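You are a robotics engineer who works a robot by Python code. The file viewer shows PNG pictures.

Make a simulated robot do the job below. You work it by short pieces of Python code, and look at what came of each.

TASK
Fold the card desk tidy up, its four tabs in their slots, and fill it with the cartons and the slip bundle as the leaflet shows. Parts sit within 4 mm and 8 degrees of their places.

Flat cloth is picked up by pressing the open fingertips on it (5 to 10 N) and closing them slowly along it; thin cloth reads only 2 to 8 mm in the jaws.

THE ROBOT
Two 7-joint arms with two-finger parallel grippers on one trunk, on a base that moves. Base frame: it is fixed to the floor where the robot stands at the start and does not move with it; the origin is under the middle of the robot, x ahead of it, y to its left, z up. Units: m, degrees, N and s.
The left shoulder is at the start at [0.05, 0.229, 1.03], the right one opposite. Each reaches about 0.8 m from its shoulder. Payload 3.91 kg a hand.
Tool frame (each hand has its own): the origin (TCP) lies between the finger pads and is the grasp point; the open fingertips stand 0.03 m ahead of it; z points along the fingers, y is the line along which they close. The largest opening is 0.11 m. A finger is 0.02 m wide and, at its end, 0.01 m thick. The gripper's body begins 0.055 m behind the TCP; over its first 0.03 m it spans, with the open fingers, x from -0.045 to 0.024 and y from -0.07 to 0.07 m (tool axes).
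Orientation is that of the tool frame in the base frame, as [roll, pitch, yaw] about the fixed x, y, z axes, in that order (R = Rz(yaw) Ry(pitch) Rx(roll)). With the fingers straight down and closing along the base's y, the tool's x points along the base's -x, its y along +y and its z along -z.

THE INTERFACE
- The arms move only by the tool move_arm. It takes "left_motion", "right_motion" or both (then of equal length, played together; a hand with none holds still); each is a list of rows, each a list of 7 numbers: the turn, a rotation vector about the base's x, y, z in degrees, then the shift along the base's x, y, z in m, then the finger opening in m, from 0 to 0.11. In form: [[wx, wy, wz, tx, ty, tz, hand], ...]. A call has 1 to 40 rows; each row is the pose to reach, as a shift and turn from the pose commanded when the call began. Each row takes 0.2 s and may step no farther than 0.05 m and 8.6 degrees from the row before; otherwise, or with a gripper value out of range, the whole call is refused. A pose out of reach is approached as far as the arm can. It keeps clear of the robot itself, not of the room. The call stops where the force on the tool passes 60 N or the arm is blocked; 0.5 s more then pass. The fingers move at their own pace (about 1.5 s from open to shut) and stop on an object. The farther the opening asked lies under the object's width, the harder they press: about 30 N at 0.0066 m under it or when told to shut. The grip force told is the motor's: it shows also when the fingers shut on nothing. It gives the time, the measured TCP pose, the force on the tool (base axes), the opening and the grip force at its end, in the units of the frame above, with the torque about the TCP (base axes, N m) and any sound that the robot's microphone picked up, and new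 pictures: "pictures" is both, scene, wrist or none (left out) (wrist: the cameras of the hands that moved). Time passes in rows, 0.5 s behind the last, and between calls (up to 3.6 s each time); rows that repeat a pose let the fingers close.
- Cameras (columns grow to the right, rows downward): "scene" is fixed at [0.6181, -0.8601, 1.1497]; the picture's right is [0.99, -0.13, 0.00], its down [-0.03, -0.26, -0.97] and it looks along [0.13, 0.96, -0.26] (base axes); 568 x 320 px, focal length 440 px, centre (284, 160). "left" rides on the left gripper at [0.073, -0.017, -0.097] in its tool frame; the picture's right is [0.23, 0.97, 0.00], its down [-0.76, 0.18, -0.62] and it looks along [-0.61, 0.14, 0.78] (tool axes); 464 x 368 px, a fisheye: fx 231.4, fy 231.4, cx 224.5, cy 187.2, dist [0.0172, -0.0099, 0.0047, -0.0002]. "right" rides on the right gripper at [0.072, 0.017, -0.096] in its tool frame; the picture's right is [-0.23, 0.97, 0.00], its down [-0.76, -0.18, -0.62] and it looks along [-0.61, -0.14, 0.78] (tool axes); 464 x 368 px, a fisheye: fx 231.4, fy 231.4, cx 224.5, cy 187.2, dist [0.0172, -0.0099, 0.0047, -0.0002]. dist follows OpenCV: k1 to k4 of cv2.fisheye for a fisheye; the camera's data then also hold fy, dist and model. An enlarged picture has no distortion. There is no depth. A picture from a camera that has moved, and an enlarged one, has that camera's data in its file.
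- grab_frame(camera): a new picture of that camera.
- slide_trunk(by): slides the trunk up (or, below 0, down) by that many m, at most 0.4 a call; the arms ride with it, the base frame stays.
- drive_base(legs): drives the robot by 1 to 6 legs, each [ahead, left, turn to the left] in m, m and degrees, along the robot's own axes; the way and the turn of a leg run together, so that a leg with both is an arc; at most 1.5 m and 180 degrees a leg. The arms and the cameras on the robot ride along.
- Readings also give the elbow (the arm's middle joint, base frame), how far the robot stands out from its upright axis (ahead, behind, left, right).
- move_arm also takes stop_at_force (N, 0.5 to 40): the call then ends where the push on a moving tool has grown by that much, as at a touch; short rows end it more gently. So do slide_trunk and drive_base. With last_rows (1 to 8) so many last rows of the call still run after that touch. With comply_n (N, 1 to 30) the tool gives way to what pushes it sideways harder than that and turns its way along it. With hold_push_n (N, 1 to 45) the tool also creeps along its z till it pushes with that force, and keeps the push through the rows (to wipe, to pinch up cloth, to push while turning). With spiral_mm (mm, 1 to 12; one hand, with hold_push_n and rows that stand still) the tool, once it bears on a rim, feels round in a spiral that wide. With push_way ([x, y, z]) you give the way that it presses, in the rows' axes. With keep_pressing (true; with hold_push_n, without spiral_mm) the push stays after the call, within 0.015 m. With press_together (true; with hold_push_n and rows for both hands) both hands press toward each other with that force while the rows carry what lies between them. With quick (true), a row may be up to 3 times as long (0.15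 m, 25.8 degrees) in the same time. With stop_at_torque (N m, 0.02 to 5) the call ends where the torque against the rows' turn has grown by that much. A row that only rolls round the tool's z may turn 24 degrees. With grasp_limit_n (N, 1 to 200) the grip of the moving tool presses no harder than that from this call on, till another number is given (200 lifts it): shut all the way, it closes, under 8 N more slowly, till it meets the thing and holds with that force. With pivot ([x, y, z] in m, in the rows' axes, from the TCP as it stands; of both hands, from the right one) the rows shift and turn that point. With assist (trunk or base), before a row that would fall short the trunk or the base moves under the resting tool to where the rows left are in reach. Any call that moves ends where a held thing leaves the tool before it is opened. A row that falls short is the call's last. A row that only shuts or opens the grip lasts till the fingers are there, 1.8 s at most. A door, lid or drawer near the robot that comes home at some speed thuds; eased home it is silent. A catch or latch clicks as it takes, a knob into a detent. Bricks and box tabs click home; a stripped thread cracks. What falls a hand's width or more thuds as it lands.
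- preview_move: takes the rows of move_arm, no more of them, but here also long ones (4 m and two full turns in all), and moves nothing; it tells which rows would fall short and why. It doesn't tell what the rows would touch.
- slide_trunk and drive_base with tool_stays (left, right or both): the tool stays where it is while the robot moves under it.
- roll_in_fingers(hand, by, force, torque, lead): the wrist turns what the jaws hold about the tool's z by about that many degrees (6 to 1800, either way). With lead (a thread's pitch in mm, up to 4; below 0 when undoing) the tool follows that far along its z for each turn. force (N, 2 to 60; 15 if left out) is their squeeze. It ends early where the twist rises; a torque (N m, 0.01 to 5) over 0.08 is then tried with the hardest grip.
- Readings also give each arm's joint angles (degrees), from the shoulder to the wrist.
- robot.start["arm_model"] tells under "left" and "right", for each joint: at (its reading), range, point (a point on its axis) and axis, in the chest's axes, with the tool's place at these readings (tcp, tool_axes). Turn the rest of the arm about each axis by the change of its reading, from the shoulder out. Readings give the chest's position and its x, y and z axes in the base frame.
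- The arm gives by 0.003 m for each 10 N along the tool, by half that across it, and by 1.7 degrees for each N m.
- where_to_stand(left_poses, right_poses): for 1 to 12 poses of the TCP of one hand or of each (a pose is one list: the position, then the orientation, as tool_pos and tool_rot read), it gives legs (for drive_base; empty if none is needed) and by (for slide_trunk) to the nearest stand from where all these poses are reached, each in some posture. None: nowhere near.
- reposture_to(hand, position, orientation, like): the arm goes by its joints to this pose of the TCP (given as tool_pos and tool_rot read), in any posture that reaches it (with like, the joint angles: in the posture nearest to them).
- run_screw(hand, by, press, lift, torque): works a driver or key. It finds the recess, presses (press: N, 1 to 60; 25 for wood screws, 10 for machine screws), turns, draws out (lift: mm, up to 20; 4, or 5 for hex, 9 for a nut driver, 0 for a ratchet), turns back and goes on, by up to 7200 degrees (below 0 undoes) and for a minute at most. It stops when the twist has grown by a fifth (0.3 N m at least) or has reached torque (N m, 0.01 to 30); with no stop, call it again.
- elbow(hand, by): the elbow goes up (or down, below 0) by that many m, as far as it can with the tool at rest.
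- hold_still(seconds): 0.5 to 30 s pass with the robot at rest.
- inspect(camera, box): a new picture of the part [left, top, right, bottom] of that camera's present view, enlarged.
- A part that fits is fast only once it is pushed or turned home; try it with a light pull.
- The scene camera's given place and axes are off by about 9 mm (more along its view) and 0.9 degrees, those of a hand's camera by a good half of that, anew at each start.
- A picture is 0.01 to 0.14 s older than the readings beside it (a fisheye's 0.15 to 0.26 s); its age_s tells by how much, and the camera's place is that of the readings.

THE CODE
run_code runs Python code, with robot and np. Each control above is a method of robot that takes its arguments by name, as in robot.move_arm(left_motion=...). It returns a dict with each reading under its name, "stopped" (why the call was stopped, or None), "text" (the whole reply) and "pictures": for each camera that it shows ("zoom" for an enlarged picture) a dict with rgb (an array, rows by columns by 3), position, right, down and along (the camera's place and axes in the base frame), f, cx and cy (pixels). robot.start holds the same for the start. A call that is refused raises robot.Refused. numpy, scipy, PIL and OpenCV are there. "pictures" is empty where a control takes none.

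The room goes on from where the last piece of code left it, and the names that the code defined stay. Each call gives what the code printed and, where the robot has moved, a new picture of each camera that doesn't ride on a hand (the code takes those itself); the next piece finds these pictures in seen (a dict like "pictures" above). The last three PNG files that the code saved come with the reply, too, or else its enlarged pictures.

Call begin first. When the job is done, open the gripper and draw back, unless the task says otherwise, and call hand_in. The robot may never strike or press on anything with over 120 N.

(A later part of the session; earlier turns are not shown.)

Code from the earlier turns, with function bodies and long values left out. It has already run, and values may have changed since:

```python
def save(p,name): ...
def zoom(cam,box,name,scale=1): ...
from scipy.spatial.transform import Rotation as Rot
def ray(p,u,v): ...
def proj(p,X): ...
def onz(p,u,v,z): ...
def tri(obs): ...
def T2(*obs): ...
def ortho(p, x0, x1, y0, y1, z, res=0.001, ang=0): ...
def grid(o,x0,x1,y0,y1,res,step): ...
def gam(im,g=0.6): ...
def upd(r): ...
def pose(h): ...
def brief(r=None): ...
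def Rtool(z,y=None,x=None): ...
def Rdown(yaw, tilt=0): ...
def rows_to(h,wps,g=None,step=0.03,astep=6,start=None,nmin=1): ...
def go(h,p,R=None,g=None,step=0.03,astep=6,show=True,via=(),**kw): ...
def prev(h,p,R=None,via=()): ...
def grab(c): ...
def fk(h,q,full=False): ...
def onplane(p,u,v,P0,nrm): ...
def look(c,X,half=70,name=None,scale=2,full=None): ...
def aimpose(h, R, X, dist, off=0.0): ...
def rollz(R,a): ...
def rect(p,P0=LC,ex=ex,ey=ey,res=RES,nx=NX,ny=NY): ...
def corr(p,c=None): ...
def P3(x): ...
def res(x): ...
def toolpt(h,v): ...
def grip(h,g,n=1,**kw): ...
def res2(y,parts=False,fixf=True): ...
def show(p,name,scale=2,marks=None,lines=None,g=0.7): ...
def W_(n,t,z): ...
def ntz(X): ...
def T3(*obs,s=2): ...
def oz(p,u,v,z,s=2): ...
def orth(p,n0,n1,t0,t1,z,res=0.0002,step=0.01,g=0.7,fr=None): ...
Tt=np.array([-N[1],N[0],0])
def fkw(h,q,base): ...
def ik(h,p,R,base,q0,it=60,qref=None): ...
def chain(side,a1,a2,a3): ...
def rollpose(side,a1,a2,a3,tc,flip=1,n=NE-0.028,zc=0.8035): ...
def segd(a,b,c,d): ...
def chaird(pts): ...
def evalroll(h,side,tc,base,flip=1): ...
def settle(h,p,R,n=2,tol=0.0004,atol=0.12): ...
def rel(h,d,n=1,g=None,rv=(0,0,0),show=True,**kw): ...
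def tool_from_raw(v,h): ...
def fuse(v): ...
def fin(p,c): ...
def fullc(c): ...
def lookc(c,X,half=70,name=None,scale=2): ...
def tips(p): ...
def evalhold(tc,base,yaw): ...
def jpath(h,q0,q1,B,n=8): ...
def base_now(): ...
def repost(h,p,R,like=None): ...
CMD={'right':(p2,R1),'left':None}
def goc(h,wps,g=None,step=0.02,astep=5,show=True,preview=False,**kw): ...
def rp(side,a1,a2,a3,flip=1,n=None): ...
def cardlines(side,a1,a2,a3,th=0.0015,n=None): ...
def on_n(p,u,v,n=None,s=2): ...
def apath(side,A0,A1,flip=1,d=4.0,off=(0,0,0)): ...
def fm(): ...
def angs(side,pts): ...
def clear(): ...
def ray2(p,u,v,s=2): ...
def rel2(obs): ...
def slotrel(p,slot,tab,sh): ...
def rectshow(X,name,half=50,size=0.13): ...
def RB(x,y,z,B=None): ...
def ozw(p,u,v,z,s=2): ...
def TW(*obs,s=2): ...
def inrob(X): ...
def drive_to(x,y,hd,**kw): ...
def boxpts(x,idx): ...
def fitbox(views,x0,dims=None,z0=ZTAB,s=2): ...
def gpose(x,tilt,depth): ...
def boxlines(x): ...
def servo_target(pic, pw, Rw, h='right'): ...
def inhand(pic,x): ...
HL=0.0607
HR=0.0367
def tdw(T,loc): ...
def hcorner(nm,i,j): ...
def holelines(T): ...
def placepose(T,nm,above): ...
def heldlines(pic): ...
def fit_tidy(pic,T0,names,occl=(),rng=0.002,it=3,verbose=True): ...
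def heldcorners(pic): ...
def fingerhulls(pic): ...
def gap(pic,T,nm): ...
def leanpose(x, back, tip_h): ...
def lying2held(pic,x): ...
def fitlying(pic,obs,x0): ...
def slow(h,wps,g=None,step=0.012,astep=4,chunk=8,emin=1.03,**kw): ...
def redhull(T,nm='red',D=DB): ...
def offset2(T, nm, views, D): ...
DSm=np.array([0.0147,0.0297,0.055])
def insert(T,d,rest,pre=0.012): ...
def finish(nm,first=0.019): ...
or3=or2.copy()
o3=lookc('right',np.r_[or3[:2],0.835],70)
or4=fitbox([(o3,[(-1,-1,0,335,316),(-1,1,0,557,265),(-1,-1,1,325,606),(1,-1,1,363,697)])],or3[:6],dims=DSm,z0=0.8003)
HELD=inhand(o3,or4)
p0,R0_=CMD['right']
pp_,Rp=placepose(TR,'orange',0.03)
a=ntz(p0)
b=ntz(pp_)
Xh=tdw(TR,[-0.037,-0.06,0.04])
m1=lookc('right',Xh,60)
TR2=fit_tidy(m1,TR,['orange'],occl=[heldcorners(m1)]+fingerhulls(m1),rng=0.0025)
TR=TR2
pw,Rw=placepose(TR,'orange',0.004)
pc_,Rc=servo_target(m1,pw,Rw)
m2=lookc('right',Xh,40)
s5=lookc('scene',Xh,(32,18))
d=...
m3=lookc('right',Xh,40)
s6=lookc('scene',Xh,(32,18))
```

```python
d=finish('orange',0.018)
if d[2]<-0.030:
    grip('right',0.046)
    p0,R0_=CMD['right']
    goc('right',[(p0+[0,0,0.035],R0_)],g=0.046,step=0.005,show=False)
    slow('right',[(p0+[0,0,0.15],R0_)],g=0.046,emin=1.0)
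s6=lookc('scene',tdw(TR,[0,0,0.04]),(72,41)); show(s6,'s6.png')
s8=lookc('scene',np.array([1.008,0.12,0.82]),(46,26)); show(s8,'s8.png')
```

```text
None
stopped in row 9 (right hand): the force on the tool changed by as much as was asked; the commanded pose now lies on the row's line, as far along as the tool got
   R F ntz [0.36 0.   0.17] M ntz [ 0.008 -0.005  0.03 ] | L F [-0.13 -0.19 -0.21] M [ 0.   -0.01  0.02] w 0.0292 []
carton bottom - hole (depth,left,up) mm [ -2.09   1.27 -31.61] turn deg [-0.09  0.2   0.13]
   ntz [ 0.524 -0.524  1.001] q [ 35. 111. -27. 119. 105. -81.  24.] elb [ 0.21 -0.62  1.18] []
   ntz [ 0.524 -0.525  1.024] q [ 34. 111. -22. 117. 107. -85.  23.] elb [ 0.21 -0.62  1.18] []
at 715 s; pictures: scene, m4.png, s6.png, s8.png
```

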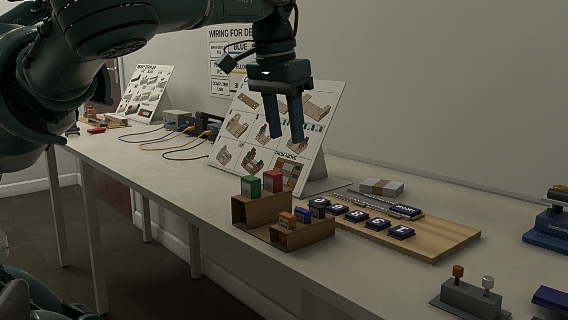

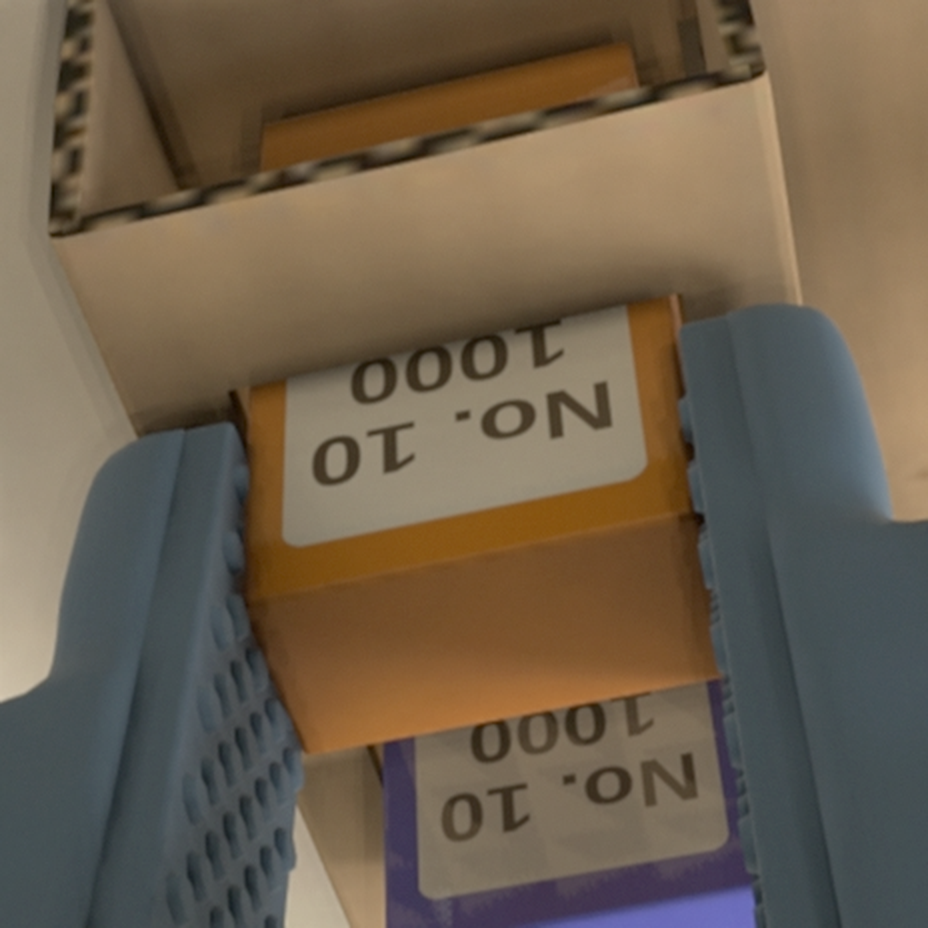

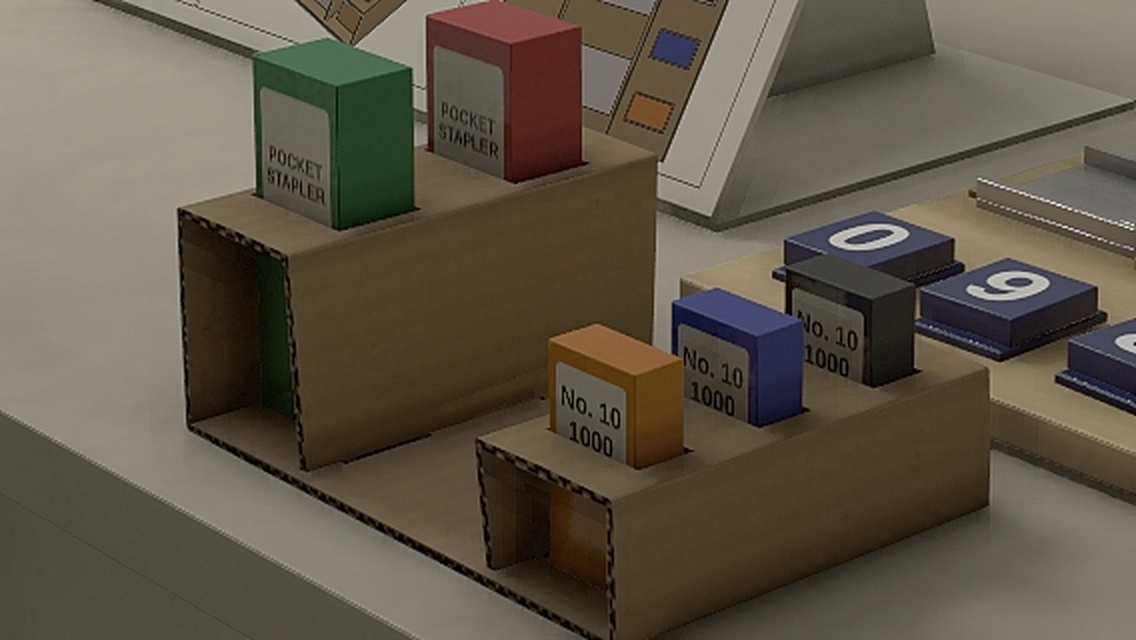

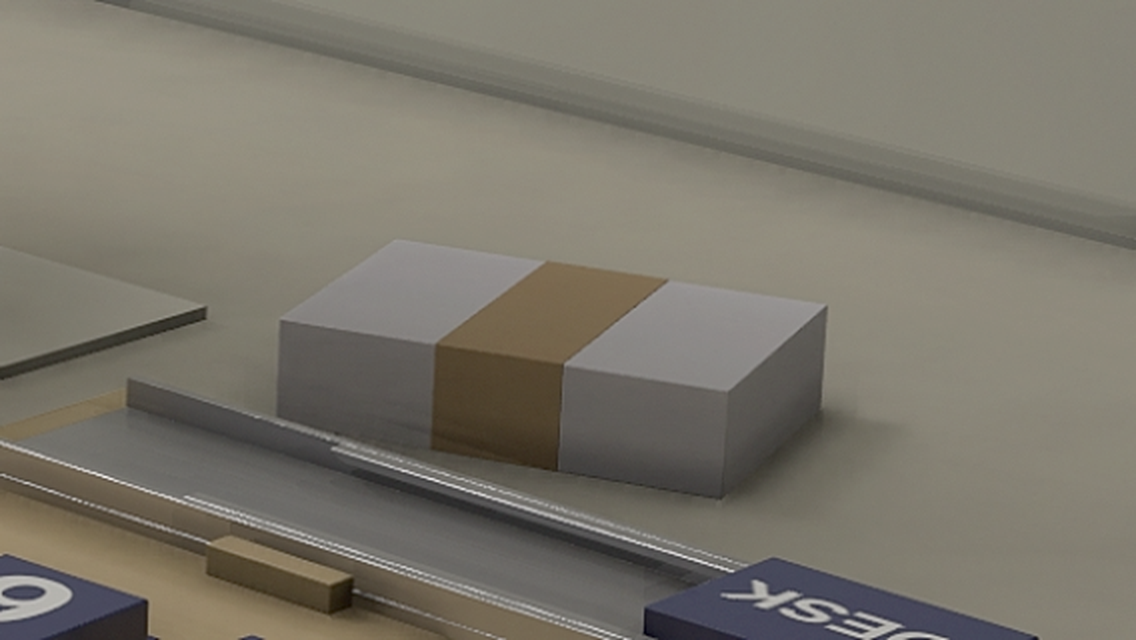

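```python
bun=fitbox([(s8,[(-1,1,1,280,319),(-1,-1,1,728,390),(1,-1,1,827,305),(1,1,1,397,239),(-1,-1,0,722,497),(1,-1,0,822,408)])],np.r_[1.008,0.12,50,0.066,0.092,0.022],z0=0.8003)
print(bun)
for u,v,z in [(207,308,0.803),(0,370,0.803)]: print(ntz(ozw(s8,u,v,z)))
for tilt in (0,10,20,30):
    R=Rdown(bun[2],tilt); pg=np.r_[bun[:2],0.8003+0.008]-R.apply([0,0,0.0292])
    print(tilt,goc('right',[(W_(0.62,-0.5,1.02),CMD['right'][1]),(pg+[0,0,0.15],R),(pg,R)],preview=True,step=0.04))
print(base_now(), clear())
```

```text
ntz [ 0.906  -0.4479  0.8003] yaw 51.00 dims [64.2454 90.7019 21.4149] offs [0. 0. 0.] rms 0.67
[ 1.0034  0.1213 51.0032  0.0642  0.0907  0.0214  0.8003]
[ 0.9024 -0.3617  0.803 ]
[ 0.8379 -0.3618  0.803 ]
0 right hand would fall short: row 9, 10, 11, 12, 13, 14, 15 (row 9: the arm is stretched; short by 0.012 m and 1.0 degrees; no clear posture reaches the last pose from here; it does with the base 0.2 m ahead and 0.0 to the left; with assist the robot looks for a place from which the rows are in reach)
10 right hand would fall short: row 10, 11, 12, 13, 14, 15 (row 10: the arm is stretched; short by 0.021 m and 1.0 degrees; no clear posture reaches the last pose from here; it does with the base 0.1 m ahead and 0.0 to the left; with assist the robot looks for a place from which the rows are in reach)
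20 right hand would fall short: row 11, 12, 13, 14, 15 (row 11: the arm is stretched; short by 0.023 m and 2.0 degrees; no clear posture reaches the last pose from here; it does with the base 0.1 m ahead and 0.0 to the left; it does with the tool turned by [4.0, -29.0, -7.0] degrees about the base axes; with assist the robot looks for a place from which the rows are in reach)
30 every row is in reach
  chair clearance 0.2 elbow [ 0.52 -0.41  1.18] wrist [ 0.7  -0.17  1.21]
[0.1888, -0.0017, 38.026247011996674, 1.0875] None
at 715 s; pictures: scene
```

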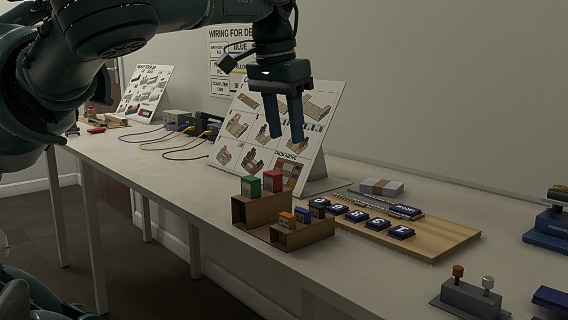

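```python
s9=lookc('scene',W_(0.80,-0.35,0.93),(120,68)); show(s9,'s9.png')
slow('right',[(W_(0.58,-0.53,1.06),Rdown(45,35))],g=0.11,emin=1.05)
f=lookc('right',W_(0.85,-0.40,0.85),110); show(f,'f.png')
```

```text
   ntz [ 0.582 -0.53   1.06 ] q [ 49. 111. -34. 116. 106. -63.   7.] elb [ 0.19 -0.63  1.17] []
at 717 s; pictures: scene, s9.png, f.png
```

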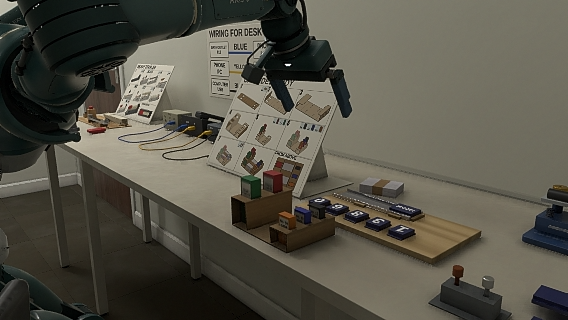

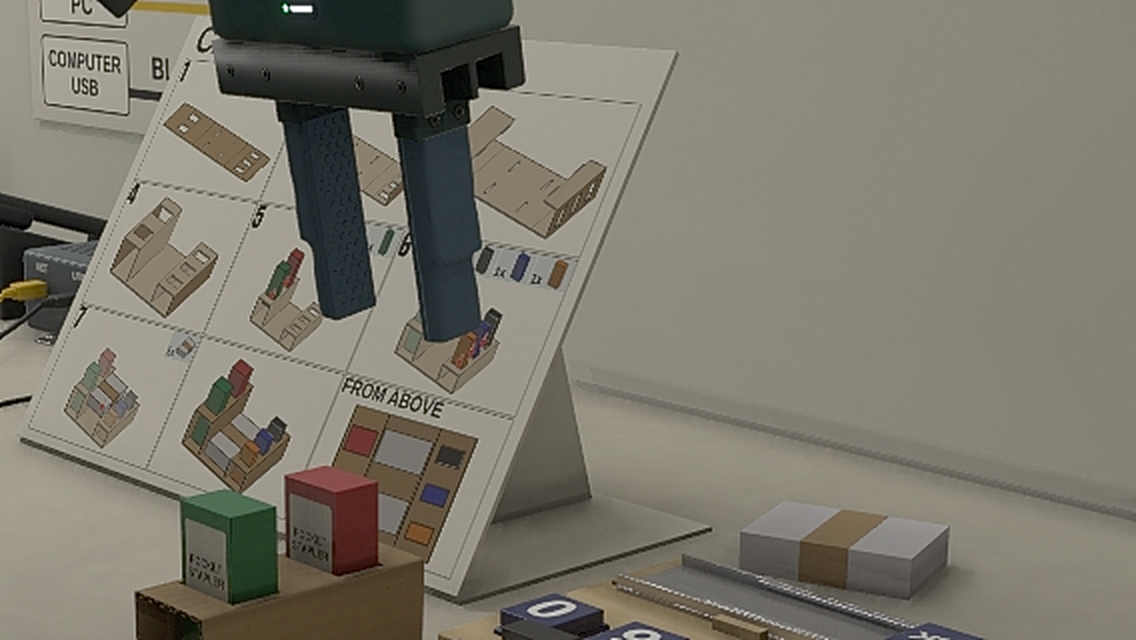

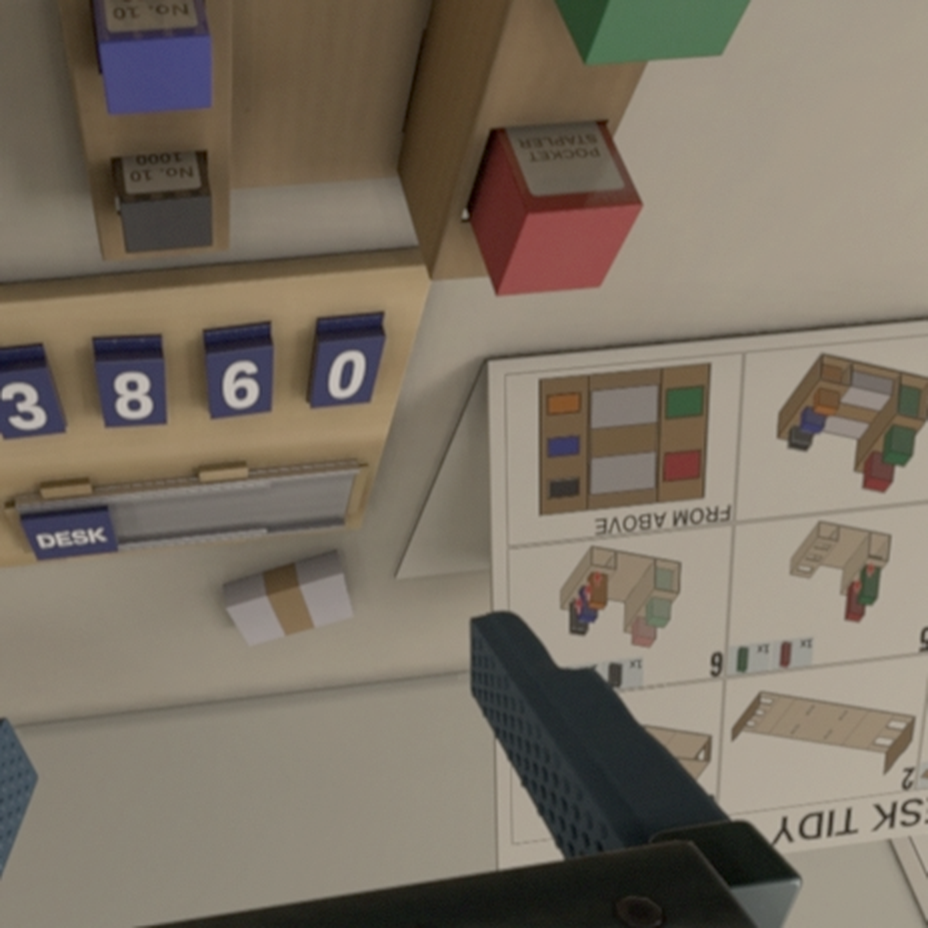

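```python
def u2(u,v): return (u+.5)/2-.5,(v+.5)/2-.5
print('BR',[ntz(x) if i==0 else x for i,x in enumerate(tri([(s9,*u2(455,598)),(f,*u2(487,362))]))])
print('foot',[ntz(x) if i==0 else x for i,x in enumerate(tri([(s9,*u2(711,527)),(f,*u2(397,577))]))])
# top right corner: scene ray meets the plane of the edge seen by the hand camera
o1_,d1=ray(f,*u2(487,362)); _,d2=ray(f,*u2(498,865)); nrm=np.cross(d1,d2)
o,d=ray(s9,*u2(675,50)); print('TR',ntz(o+d*((o1_-o)@nrm)/(d@nrm)))
Xl=ozw(f,625,440,0.845)
z=lookc('right',Xl,28); show(z,'z.png')
print(ntz(Xl))
```

```text
BR [array([ 0.7148, -0.3573,  0.8043]), [0.0018, 0.0018]]
foot [array([ 0.9101, -0.3552,  0.8009]), [0.0011, 0.0011]]
TR [ 0.8637 -0.357   1.0656]
[ 0.7369 -0.2817  0.845 ]
at 717 s; pictures: z.png
```

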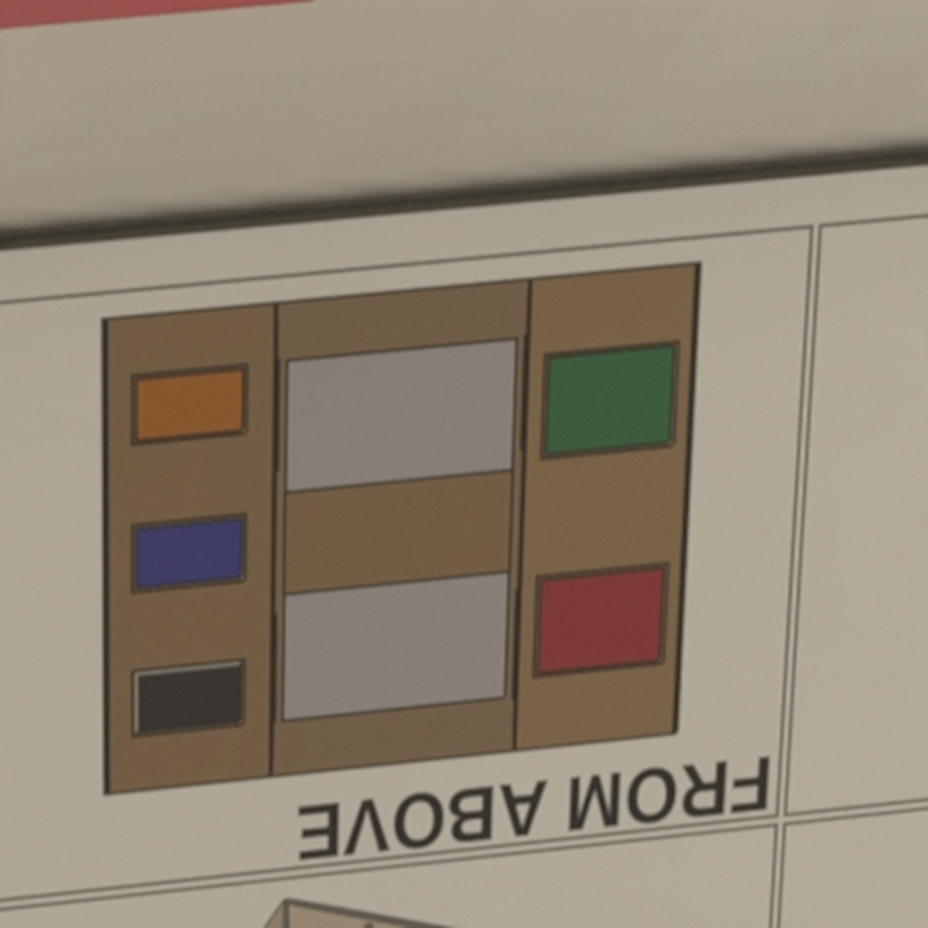

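```python
r=drive_to(0.31,-0.005,42); clear()
print(ntz(pose('right')[0]),ntz(pose('left')[0]))
Rb=Rdown(bun[2],20); pb=np.r_[bun[:2],0.8003+0.0085]-Rb.apply([0,0,0.0292])
print(goc('right',[(pb+[0,0,0.15]-0.05*Tt,Rb),(pb+[0,0,0.05]-0.05*Tt,Rb),(pb+[0,0,0.05],Rb),(pb,Rb)],preview=True,step=0.04))
```

```text
[0.308, -0.0058, 41.99658157941363, 1.0881] None ['robot x, y, heading: [0.3086, -0.0045, 42.0]', 'stands out: [0.419, 0.295, 0.599, 0.585]']
  chair clearance 0.237 elbow [ 0.65 -0.4   1.17] wrist [ 0.83 -0.17  1.22]
[ 0.7077 -0.5701  1.0602] [0.5233 0.2522 1.0997]
every row is in reach
at 719 s; pictures: scene
```

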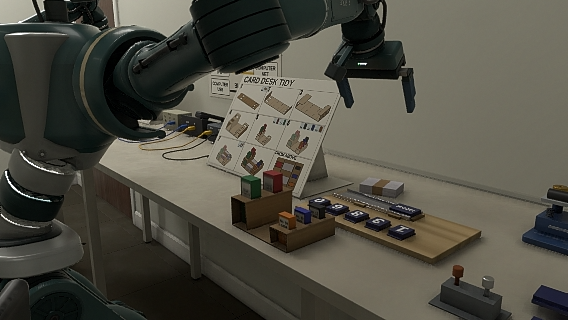

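```python
slow('right',[(pb+[0,0,0.17]-0.07*Tt,Rb),(pb+[0,0,0.06]-0.05*Tt,Rb)],g=0.11,emin=1.04,chunk=6)
u1=lookc('right',np.r_[bun[:2],0.81],90); show(u1,'u1.png',marks=tips(u1),lines=boxlines(bun))
s9=lookc('scene',W_(0.85,-0.42,0.93),(120,68)); show(s9,'s9.png')
```

```text
ntz [ 0.774 -0.552  1.041] q [ 43.  78. -14. 104.  82. -92.  10.] elb [ 0.45 -0.69  1.05] []
   ntz [ 0.843 -0.536  1.022] q [  61.   60.  -26.   87.   68. -101.    3.] elb [ 0.53 -0.63  1.03] []
   elbow raised to [0.7767, -0.2794, 1.1027]
   ntz [ 0.897 -0.519  0.995] q [ 94.  59. -80.  70.  87. -83.   2.] elb [ 0.55 -0.62  1.11] []
   ntz [ 0.897 -0.507  0.928] q [ 87.  60. -81.  74.  85. -75.   4.] elb [ 0.55 -0.62  1.08] []
   ntz [ 0.897 -0.5    0.896] q [ 83.  60. -82.  74.  84. -71.   6.] elb [ 0.55 -0.62  1.07] []
at 729 s; pictures: scene, u1.png, s9.png
```

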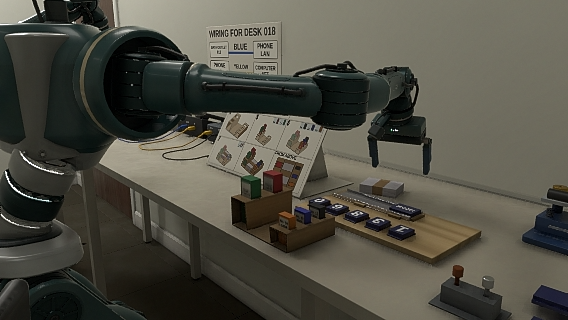

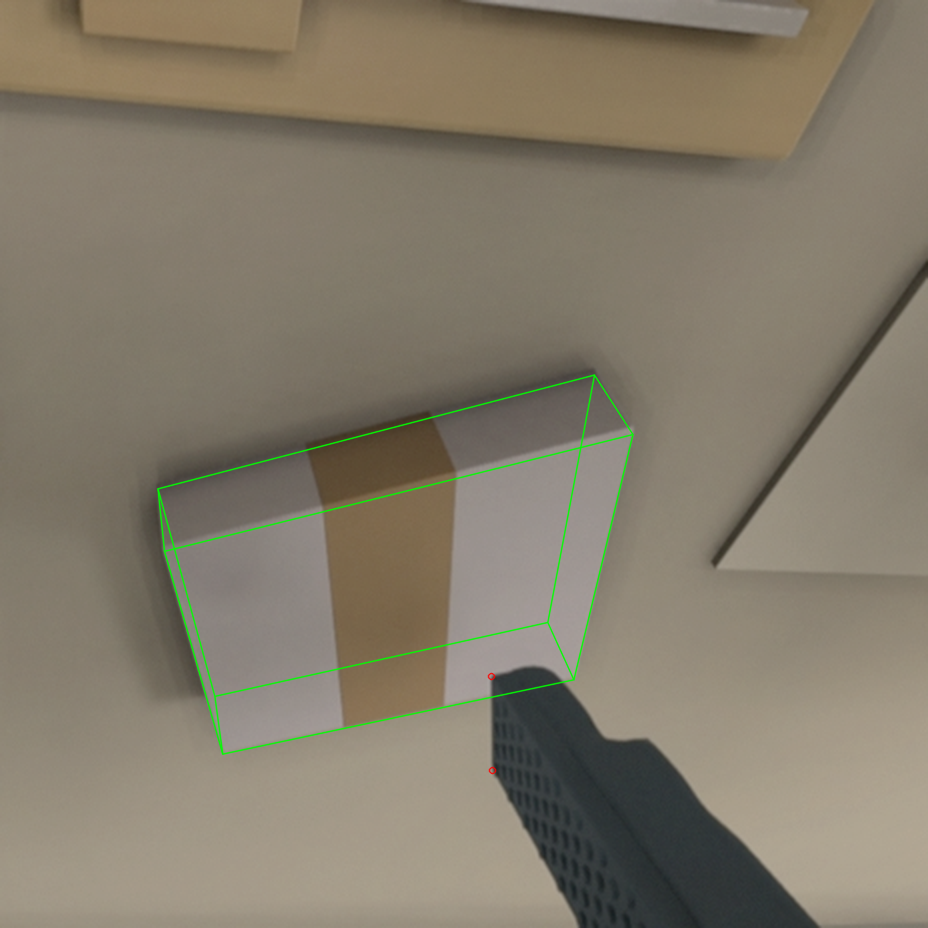

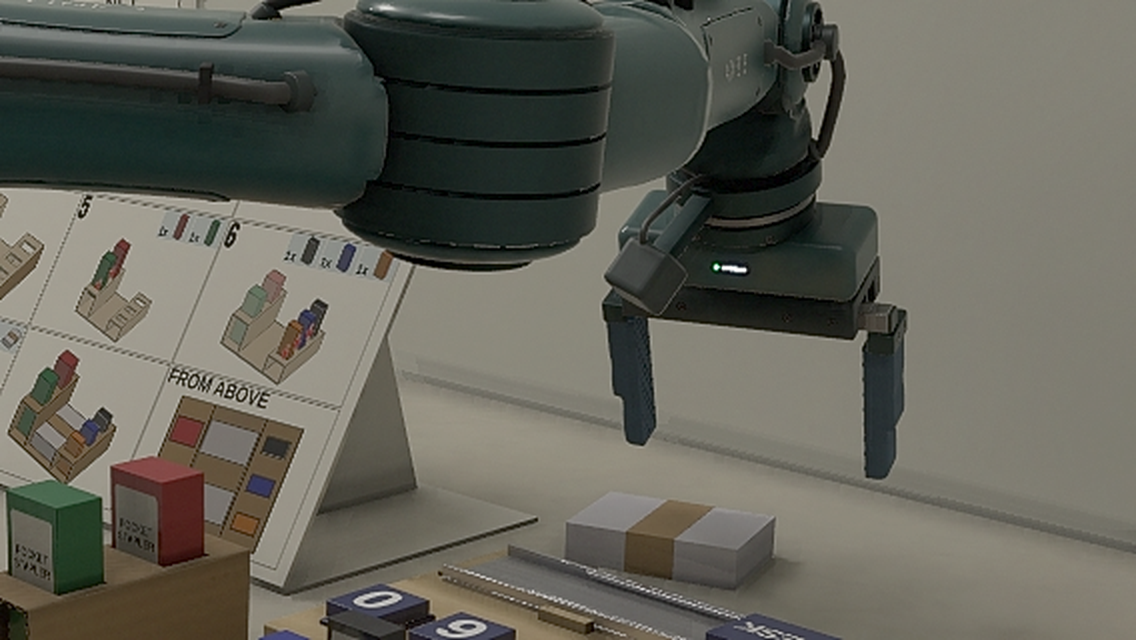

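```python
bun2=fitbox([(u1,[(-1,-1,0,158,487),(-1,1,0,594,374),(-1,-1,1,166,545),(-1,1,1,633,428),(1,-1,1,223,753),(1,1,1,574,680)]),(s8,[(-1,1,1,280,319),(-1,-1,1,728,390),(1,-1,1,827,305),(1,1,1,397,239),(-1,-1,0,722,497),(1,-1,0,822,408)])],bun[:6],z0=0.8003)
def bpose(x):
    Rb=Rdown(x[2],20); u=np.array([np.cos(np.radians(x[2])),np.sin(np.radians(x[2])),0])
    return np.r_[x[:2],x[6]+0.0075]+u*0.0025-Rb.apply([0,0,0.0292]),Rb
pb,Rb=bpose(bun2)
pc_,Rc=servo_target(u1,pb,Rb)
goc('right',[(pc_+[0,0,0.032]-0.05*Tt,Rc)],g=0.11,step=0.007,show=False)
r=goc('right',[(pc_+[0,0,0.032],Rc)],g=0.11,step=0.005,stop_at_force=3)
u2_=lookc('right',np.r_[bun[:2],0.81],110); show(u2_,'u2.png',marks=tips(u2_),lines=boxlines(bun2))
s9=lookc('scene',W_(0.87,-0.42,0.89),(90,51)); show(s9,'s9.png')
```

```text
ntz [ 0.9059 -0.4477  0.8002] yaw 51.02 dims [64.8975 90.5713 21.1525] offs [ 0.   0.  -0.1 -0.  -0.8  0.5] rms 1.07
t 732.8 stopped None
  left [0.2999 0.4975 1.0999] [-179.7   24.5 -107.9] F [-0.2  0.  -0.3] M [-0.02 -0.02  0.  ] w 0.11 g 0.1 
     q [ 147.9   84.  -107.3  128.3  -84.2  110.6 -109.5] elb [0.0112 0.4461 1.1279]
  right [0.9983 0.1152 0.866 ] [ 179.9   20.1 -129.1] F [0.1 0.3 0.3] M [-0.03  0.    0.04] w 0.1099 g 0.0 
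     q [ 79.7  54.9 -81.8  76.3  80.  -68.8  13. ] elb [ 0.8032 -0.19    1.0571]
   ["right joints allow a turn about the tool's z of: [160.0, -180.0]"]
  err ntz mm [-0.3  0.2 -0.8] deg [ 0.29 -0.14 -0.1 ]
at 733 s; pictures: scene, u2.png, s9.png
```

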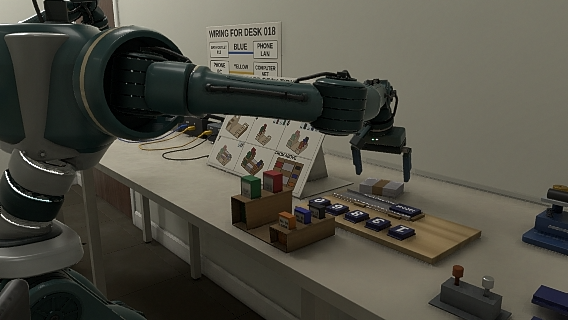

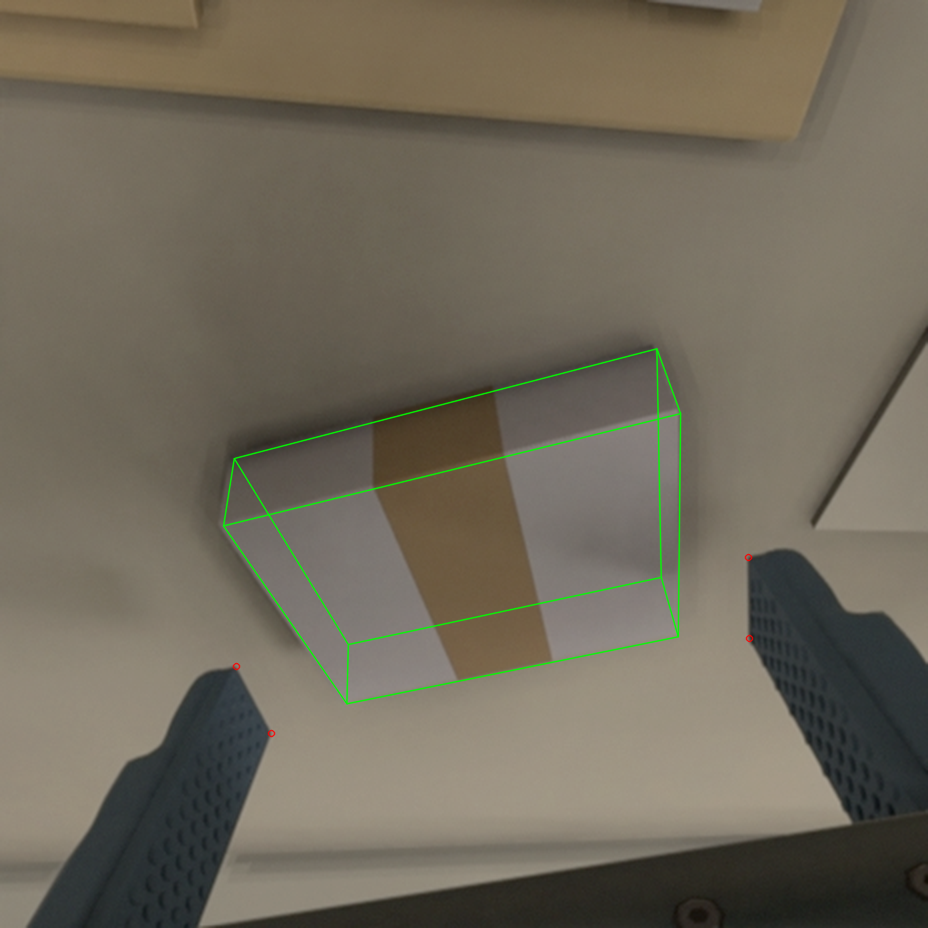

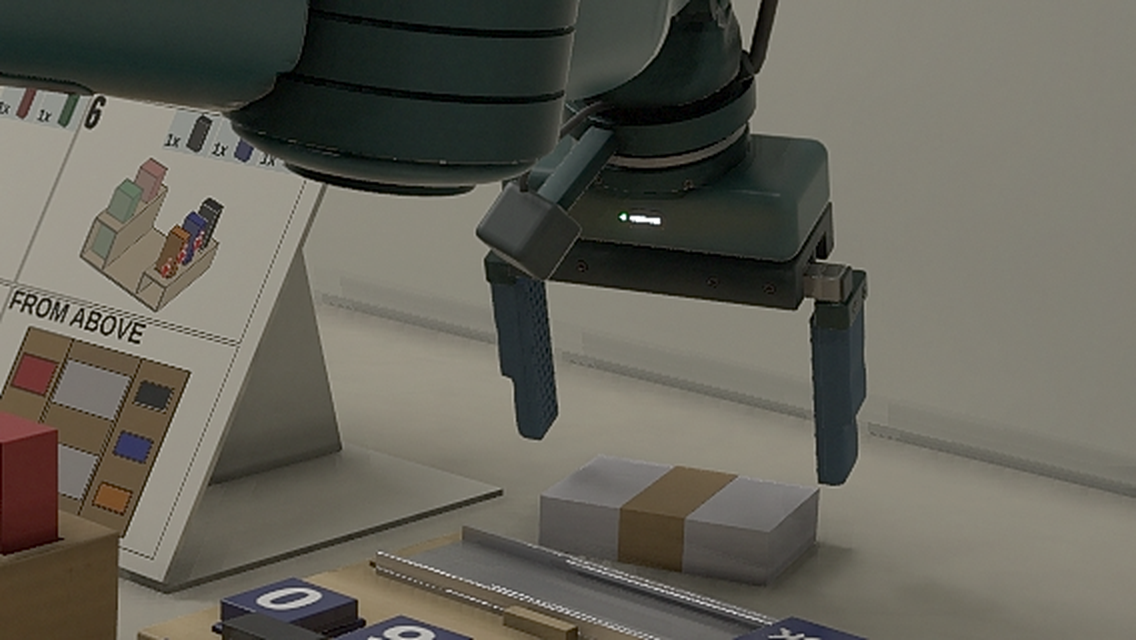

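```python
pc_,Rc=servo_target(u2_,pb,Rb)
r=goc('right',[(pc_,Rc)],g=0.11,step=0.004,stop_at_force=3,show=False); print(r['stopped'])
assert not r['stopped']
r=grip('right',0.0,grasp_limit_n=20); brief(r); fm()
u3=lookc('right',np.r_[bun[:2],0.81],110); show(u3,'u3.png',marks=tips(u3),lines=boxlines(bun2)); show(u3,'u3r.png',g=0.6)
print(ntz(u3['tool'][0]-pb)*1000)
s9=lookc('scene',np.r_[bun[:2],0.82],(46,26)); show(s9,'s9.png')
```

```text
None
t 736.0 stopped None
  left [0.2998 0.4975 1.0998] [-179.7   24.5 -107.9] F [ 0.5 -0.2  1. ] M [0.   0.01 0.  ] w 0.11 g 0.1 
     q [ 147.9   84.  -107.3  128.3  -84.2  110.6 -109.5] elb [0.0112 0.4461 1.1279]
  right [0.9997 0.115  0.8363] [-180.    19.7 -129. ] F [ 0.7  1.2 -0.6] M [-0.02  0.02  0.04] w 0.0906 g 17.3 
     q [ 76.5  54.  -82.2  74.7  78.9 -65.7  12.6] elb [ 0.803  -0.1923  1.0477]
   ["right joints allow a turn about the tool's z of: [160.0, -180.0]"]
   R F ntz [ 0.19 -0.15  0.04] M ntz [-0.006  0.028 -0.01 ] | L F [ 0.03 -0.05 -0.27] M [-0.04 -0.    0.02] w 0.0906 []
[ 0.3904 -0.7538  0.3645]
at 737 s; pictures: scene, u3.png, u3r.png, s9.png
```

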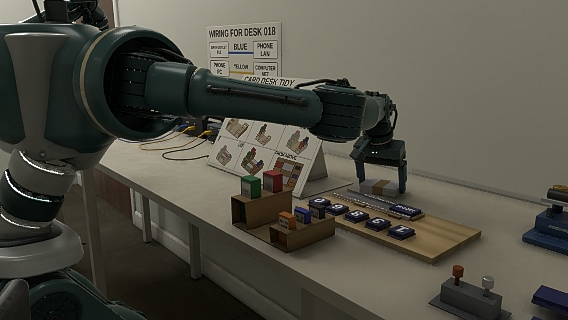

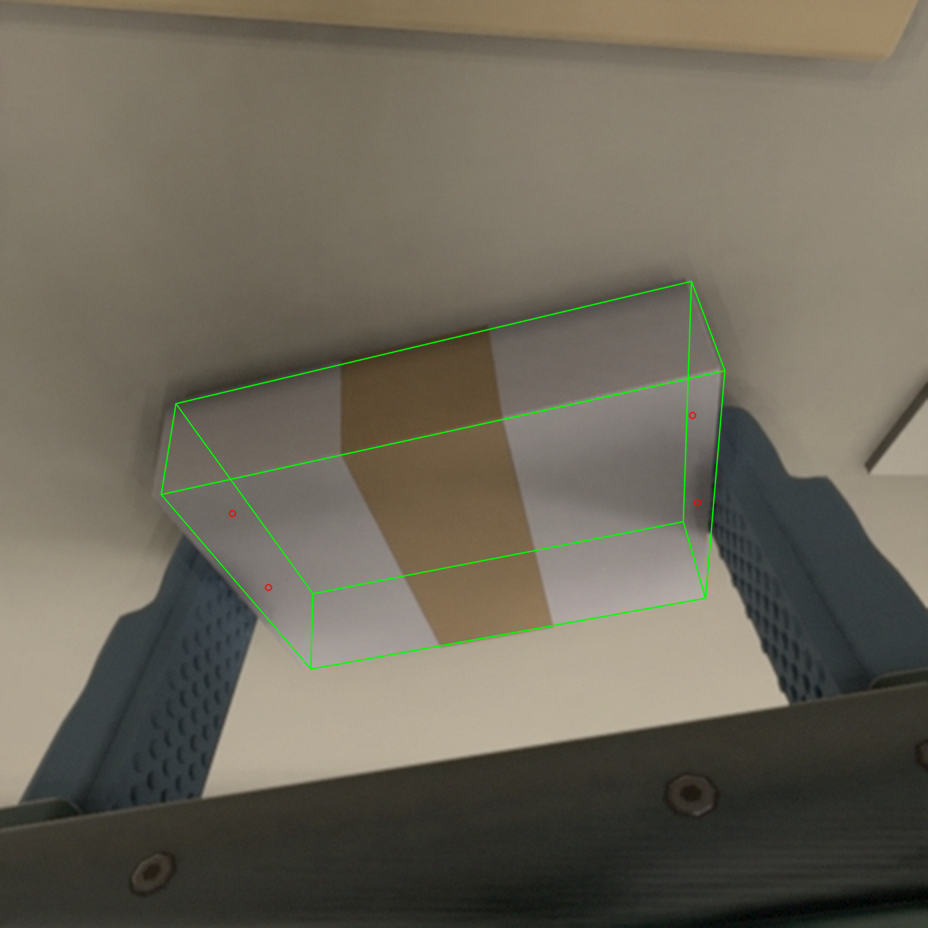

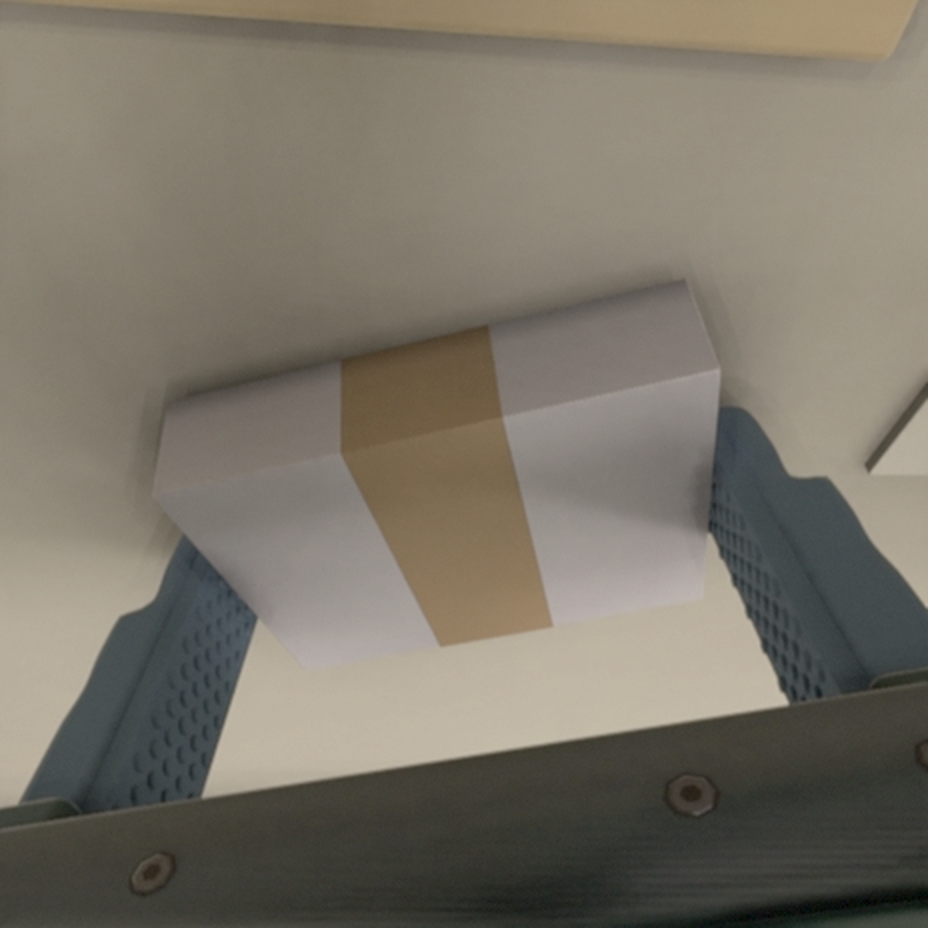

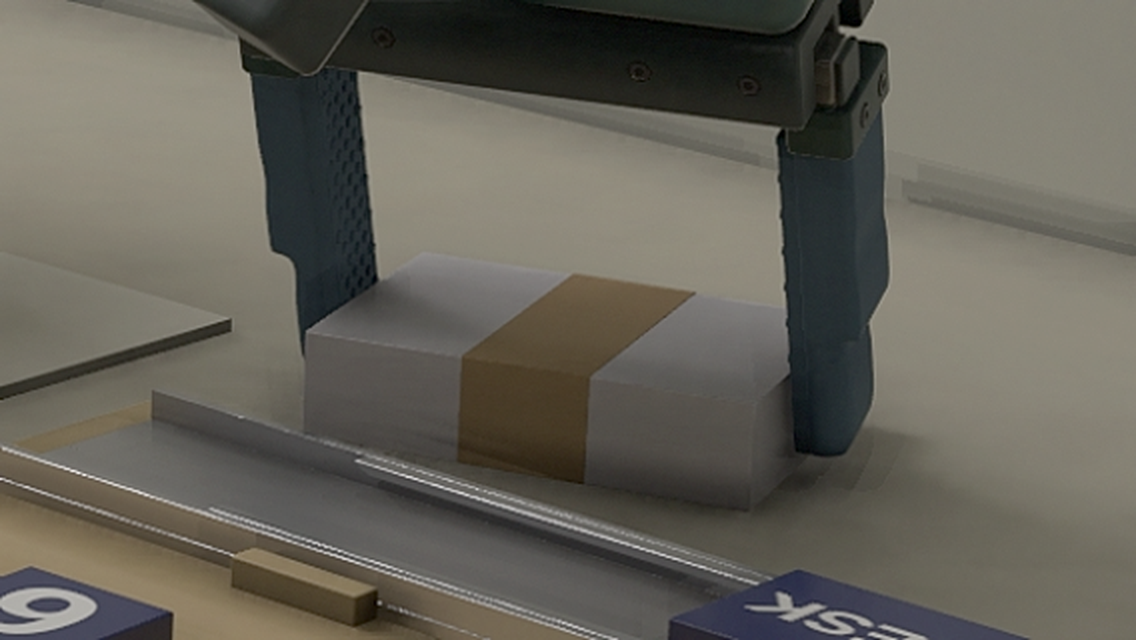

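```python
bun3=fitbox([(u3,[(-1,-1,0,167,404),(-1,1,0,686,281),(-1,-1,1,152,495),(-1,1,1,720,368),(1,-1,1,303,670),(1,1,1,703,598)])],bun2[:6],dims=np.array([0.065,0.091,0.0213]),z0=0.8003)
HELD=inhand(u3,bun3); print(HELD[0],HELD[1].as_euler('xyz',degrees=True))
p0,R0_=CMD['right']
goc('right',[(p0+[0,0,0.035],R0_)],g=0.0,step=0.005,show=False); fm()
goc('right',[(p0+[0,0,0.06]-0.06*Tt,R0_)],g=0.0,step=0.008,show=False)
slow('right',[(p0+[0,0,0.18]-0.09*Tt,R0_),(W_(0.75,-0.58,1.04),R0_)],g=0.0,emin=1.04)
u4=lookc('right',pose('right')[0]+pose('right')[1].apply([0,0,0.02]),110); show(u4,'u4.png',marks=tips(u4),lines=heldlines(u4))
```

```text
ntz [ 0.9057 -0.4488  0.8004] yaw 51.07 dims [64.9228 91.1089 21.1388] offs [-0.  -0.   0.1] rms 0.66
[ 0.0054 -0.0001  0.0353] [-179.8993  -19.6832  179.8682]
   R F ntz [-0.25 -0.12 -0.98] M ntz [-0.039  0.014 -0.01 ] | L F [ 0.07  0.09 -0.19] M [ 0.04 -0.01 -0.03] w 0.0906 []
   ntz [ 0.9   -0.533  0.983] q [ 90.  59. -76.  68.  85. -83.  -1.] elb [ 0.55 -0.62  1.1 ] []
   ntz [ 0.841 -0.557  1.026] q [ 93.  70. -73.  81.  87. -90.   2.] elb [ 0.51 -0.65  1.1 ] []
   ntz [ 0.75 -0.58  1.04] q [ 92.  86. -69.  99.  92. -94.   5.] elb [ 0.43 -0.69  1.1 ] []
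at 747 s; pictures: scene, u4.png
```

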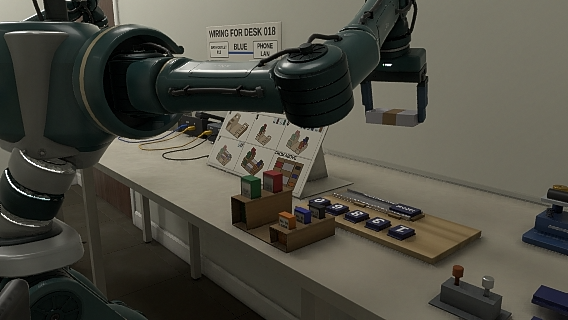

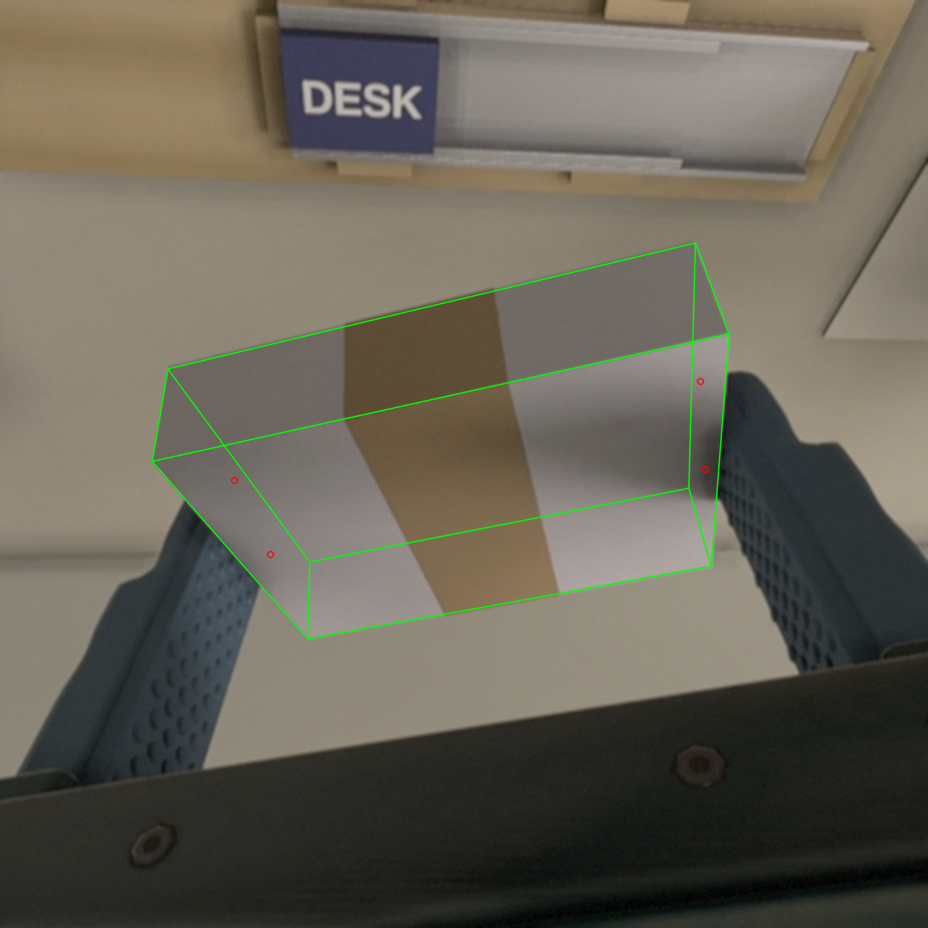

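```python
r=drive_to(0.19,0.0,38); clear()
print(ntz(pose('right')[0]))
TB=np.r_[W_(0.5668,-0.4655,0)[:2],33.1,0.8003]
def bplace(T,above,da=0,db=0):
    Pb=tdw(T,[da,db,0.003+above]); Rb=Rot.from_euler('z',T[2]+90,degrees=True)
    R=Rb*HELD[1].inv(); return Pb-R.apply(HELD[0]),R
pp_,Rp=bplace(TB,0.0); print(ntz(pp_))
print(goc('right',[(pp_+[0,0,0.2],Rp),(pp_,Rp)],preview=True,step=0.03))
```

```text
[0.1892, -0.0007, 38.030760250681666, 1.0901] None ['robot x, y, heading: [0.1919, -0.0039, 38.0]', 'stands out: [0.453, 0.295, 0.599, 0.591]']
  chair clearance 0.182 elbow [ 0.59 -0.37  1.1 ] wrist [ 0.77 -0.16  1.22]
[ 0.6244 -0.5435  1.0404]
[ 0.5666 -0.4723  0.8384]
every row is in reach
at 749 s; pictures: scene
```

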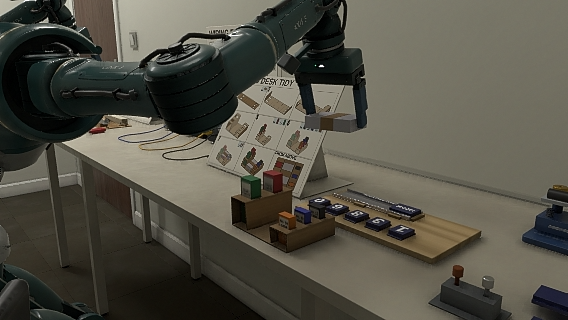

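```python
slow('right',[(pp_+[0,0,0.2],Rp)],g=0.0,emin=1.04,chunk=6)
slow('right',[(pp_+[0,0,0.11],Rp)],g=0.0,emin=1.0,step=0.008,chunk=6)
def tidylines(T):
    L=[]
    for b0,b1,h in ((0.036,0.084,HL),(-0.036,-0.084,HR)):
        L.append(tdw(T,[[-.06,b0,h],[.06,b0,h],[.06,b1,h],[-.06,b1,h],[-.06,b0,h]]))
        L.append(tdw(T,[[-.06,b0,h],[-.06,b0,0.003],[.06,b0,0.003],[.06,b0,h]]))
    L.append(tdw(T,[[-.06,-.036,.003],[-.06,.036,.003]])); L.append(tdw(T,[[.06,-.036,.003],[.06,.036,.003]]))
    return L
v1=lookc('right',tdw(TB,[0,0,0.03]),100); show(v1,'v1.png',lines=heldlines(v1)+tidylines(TB)); show(v1,'v1r.png')
s6=lookc('scene',tdw(TB,[0,0,0.07]),(90,51)); show(s6,'s6.png',lines=tidylines(TB)); print(HL,HR)
```

```text
ntz [ 0.606 -0.522  1.04 ] q [ 91.  87. -67. 101. 100. -94. -16.] elb [ 0.29 -0.63  1.1 ] []
   ntz [ 0.589 -0.5    1.039] q [ 90.  86. -66. 101. 107. -98. -36.] elb [ 0.29 -0.63  1.1 ] []
   ntz [ 0.571 -0.479  1.038] q [  89.   85.  -65.  101.  112. -102.  -54.] elb [ 0.3  -0.63  1.1 ] []
   ntz [ 0.566 -0.472  1.039] q [  88.   84.  -64.  102.  113. -104.  -60.] elb [ 0.3  -0.63  1.1 ] []
   ntz [ 0.567 -0.473  0.992] q [ 83.  87. -67. 105. 112. -96. -63.] elb [ 0.29 -0.63  1.09] []
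   ntz [ 0.565 -0.473  0.948] q [ 78.  88. -70. 106. 110. -89. -66.] elb [ 0.28 -0.63  1.09] []
0.0607 0.0367
at 758 s; pictures: scene, v1.png, v1r.png, s6.png
```

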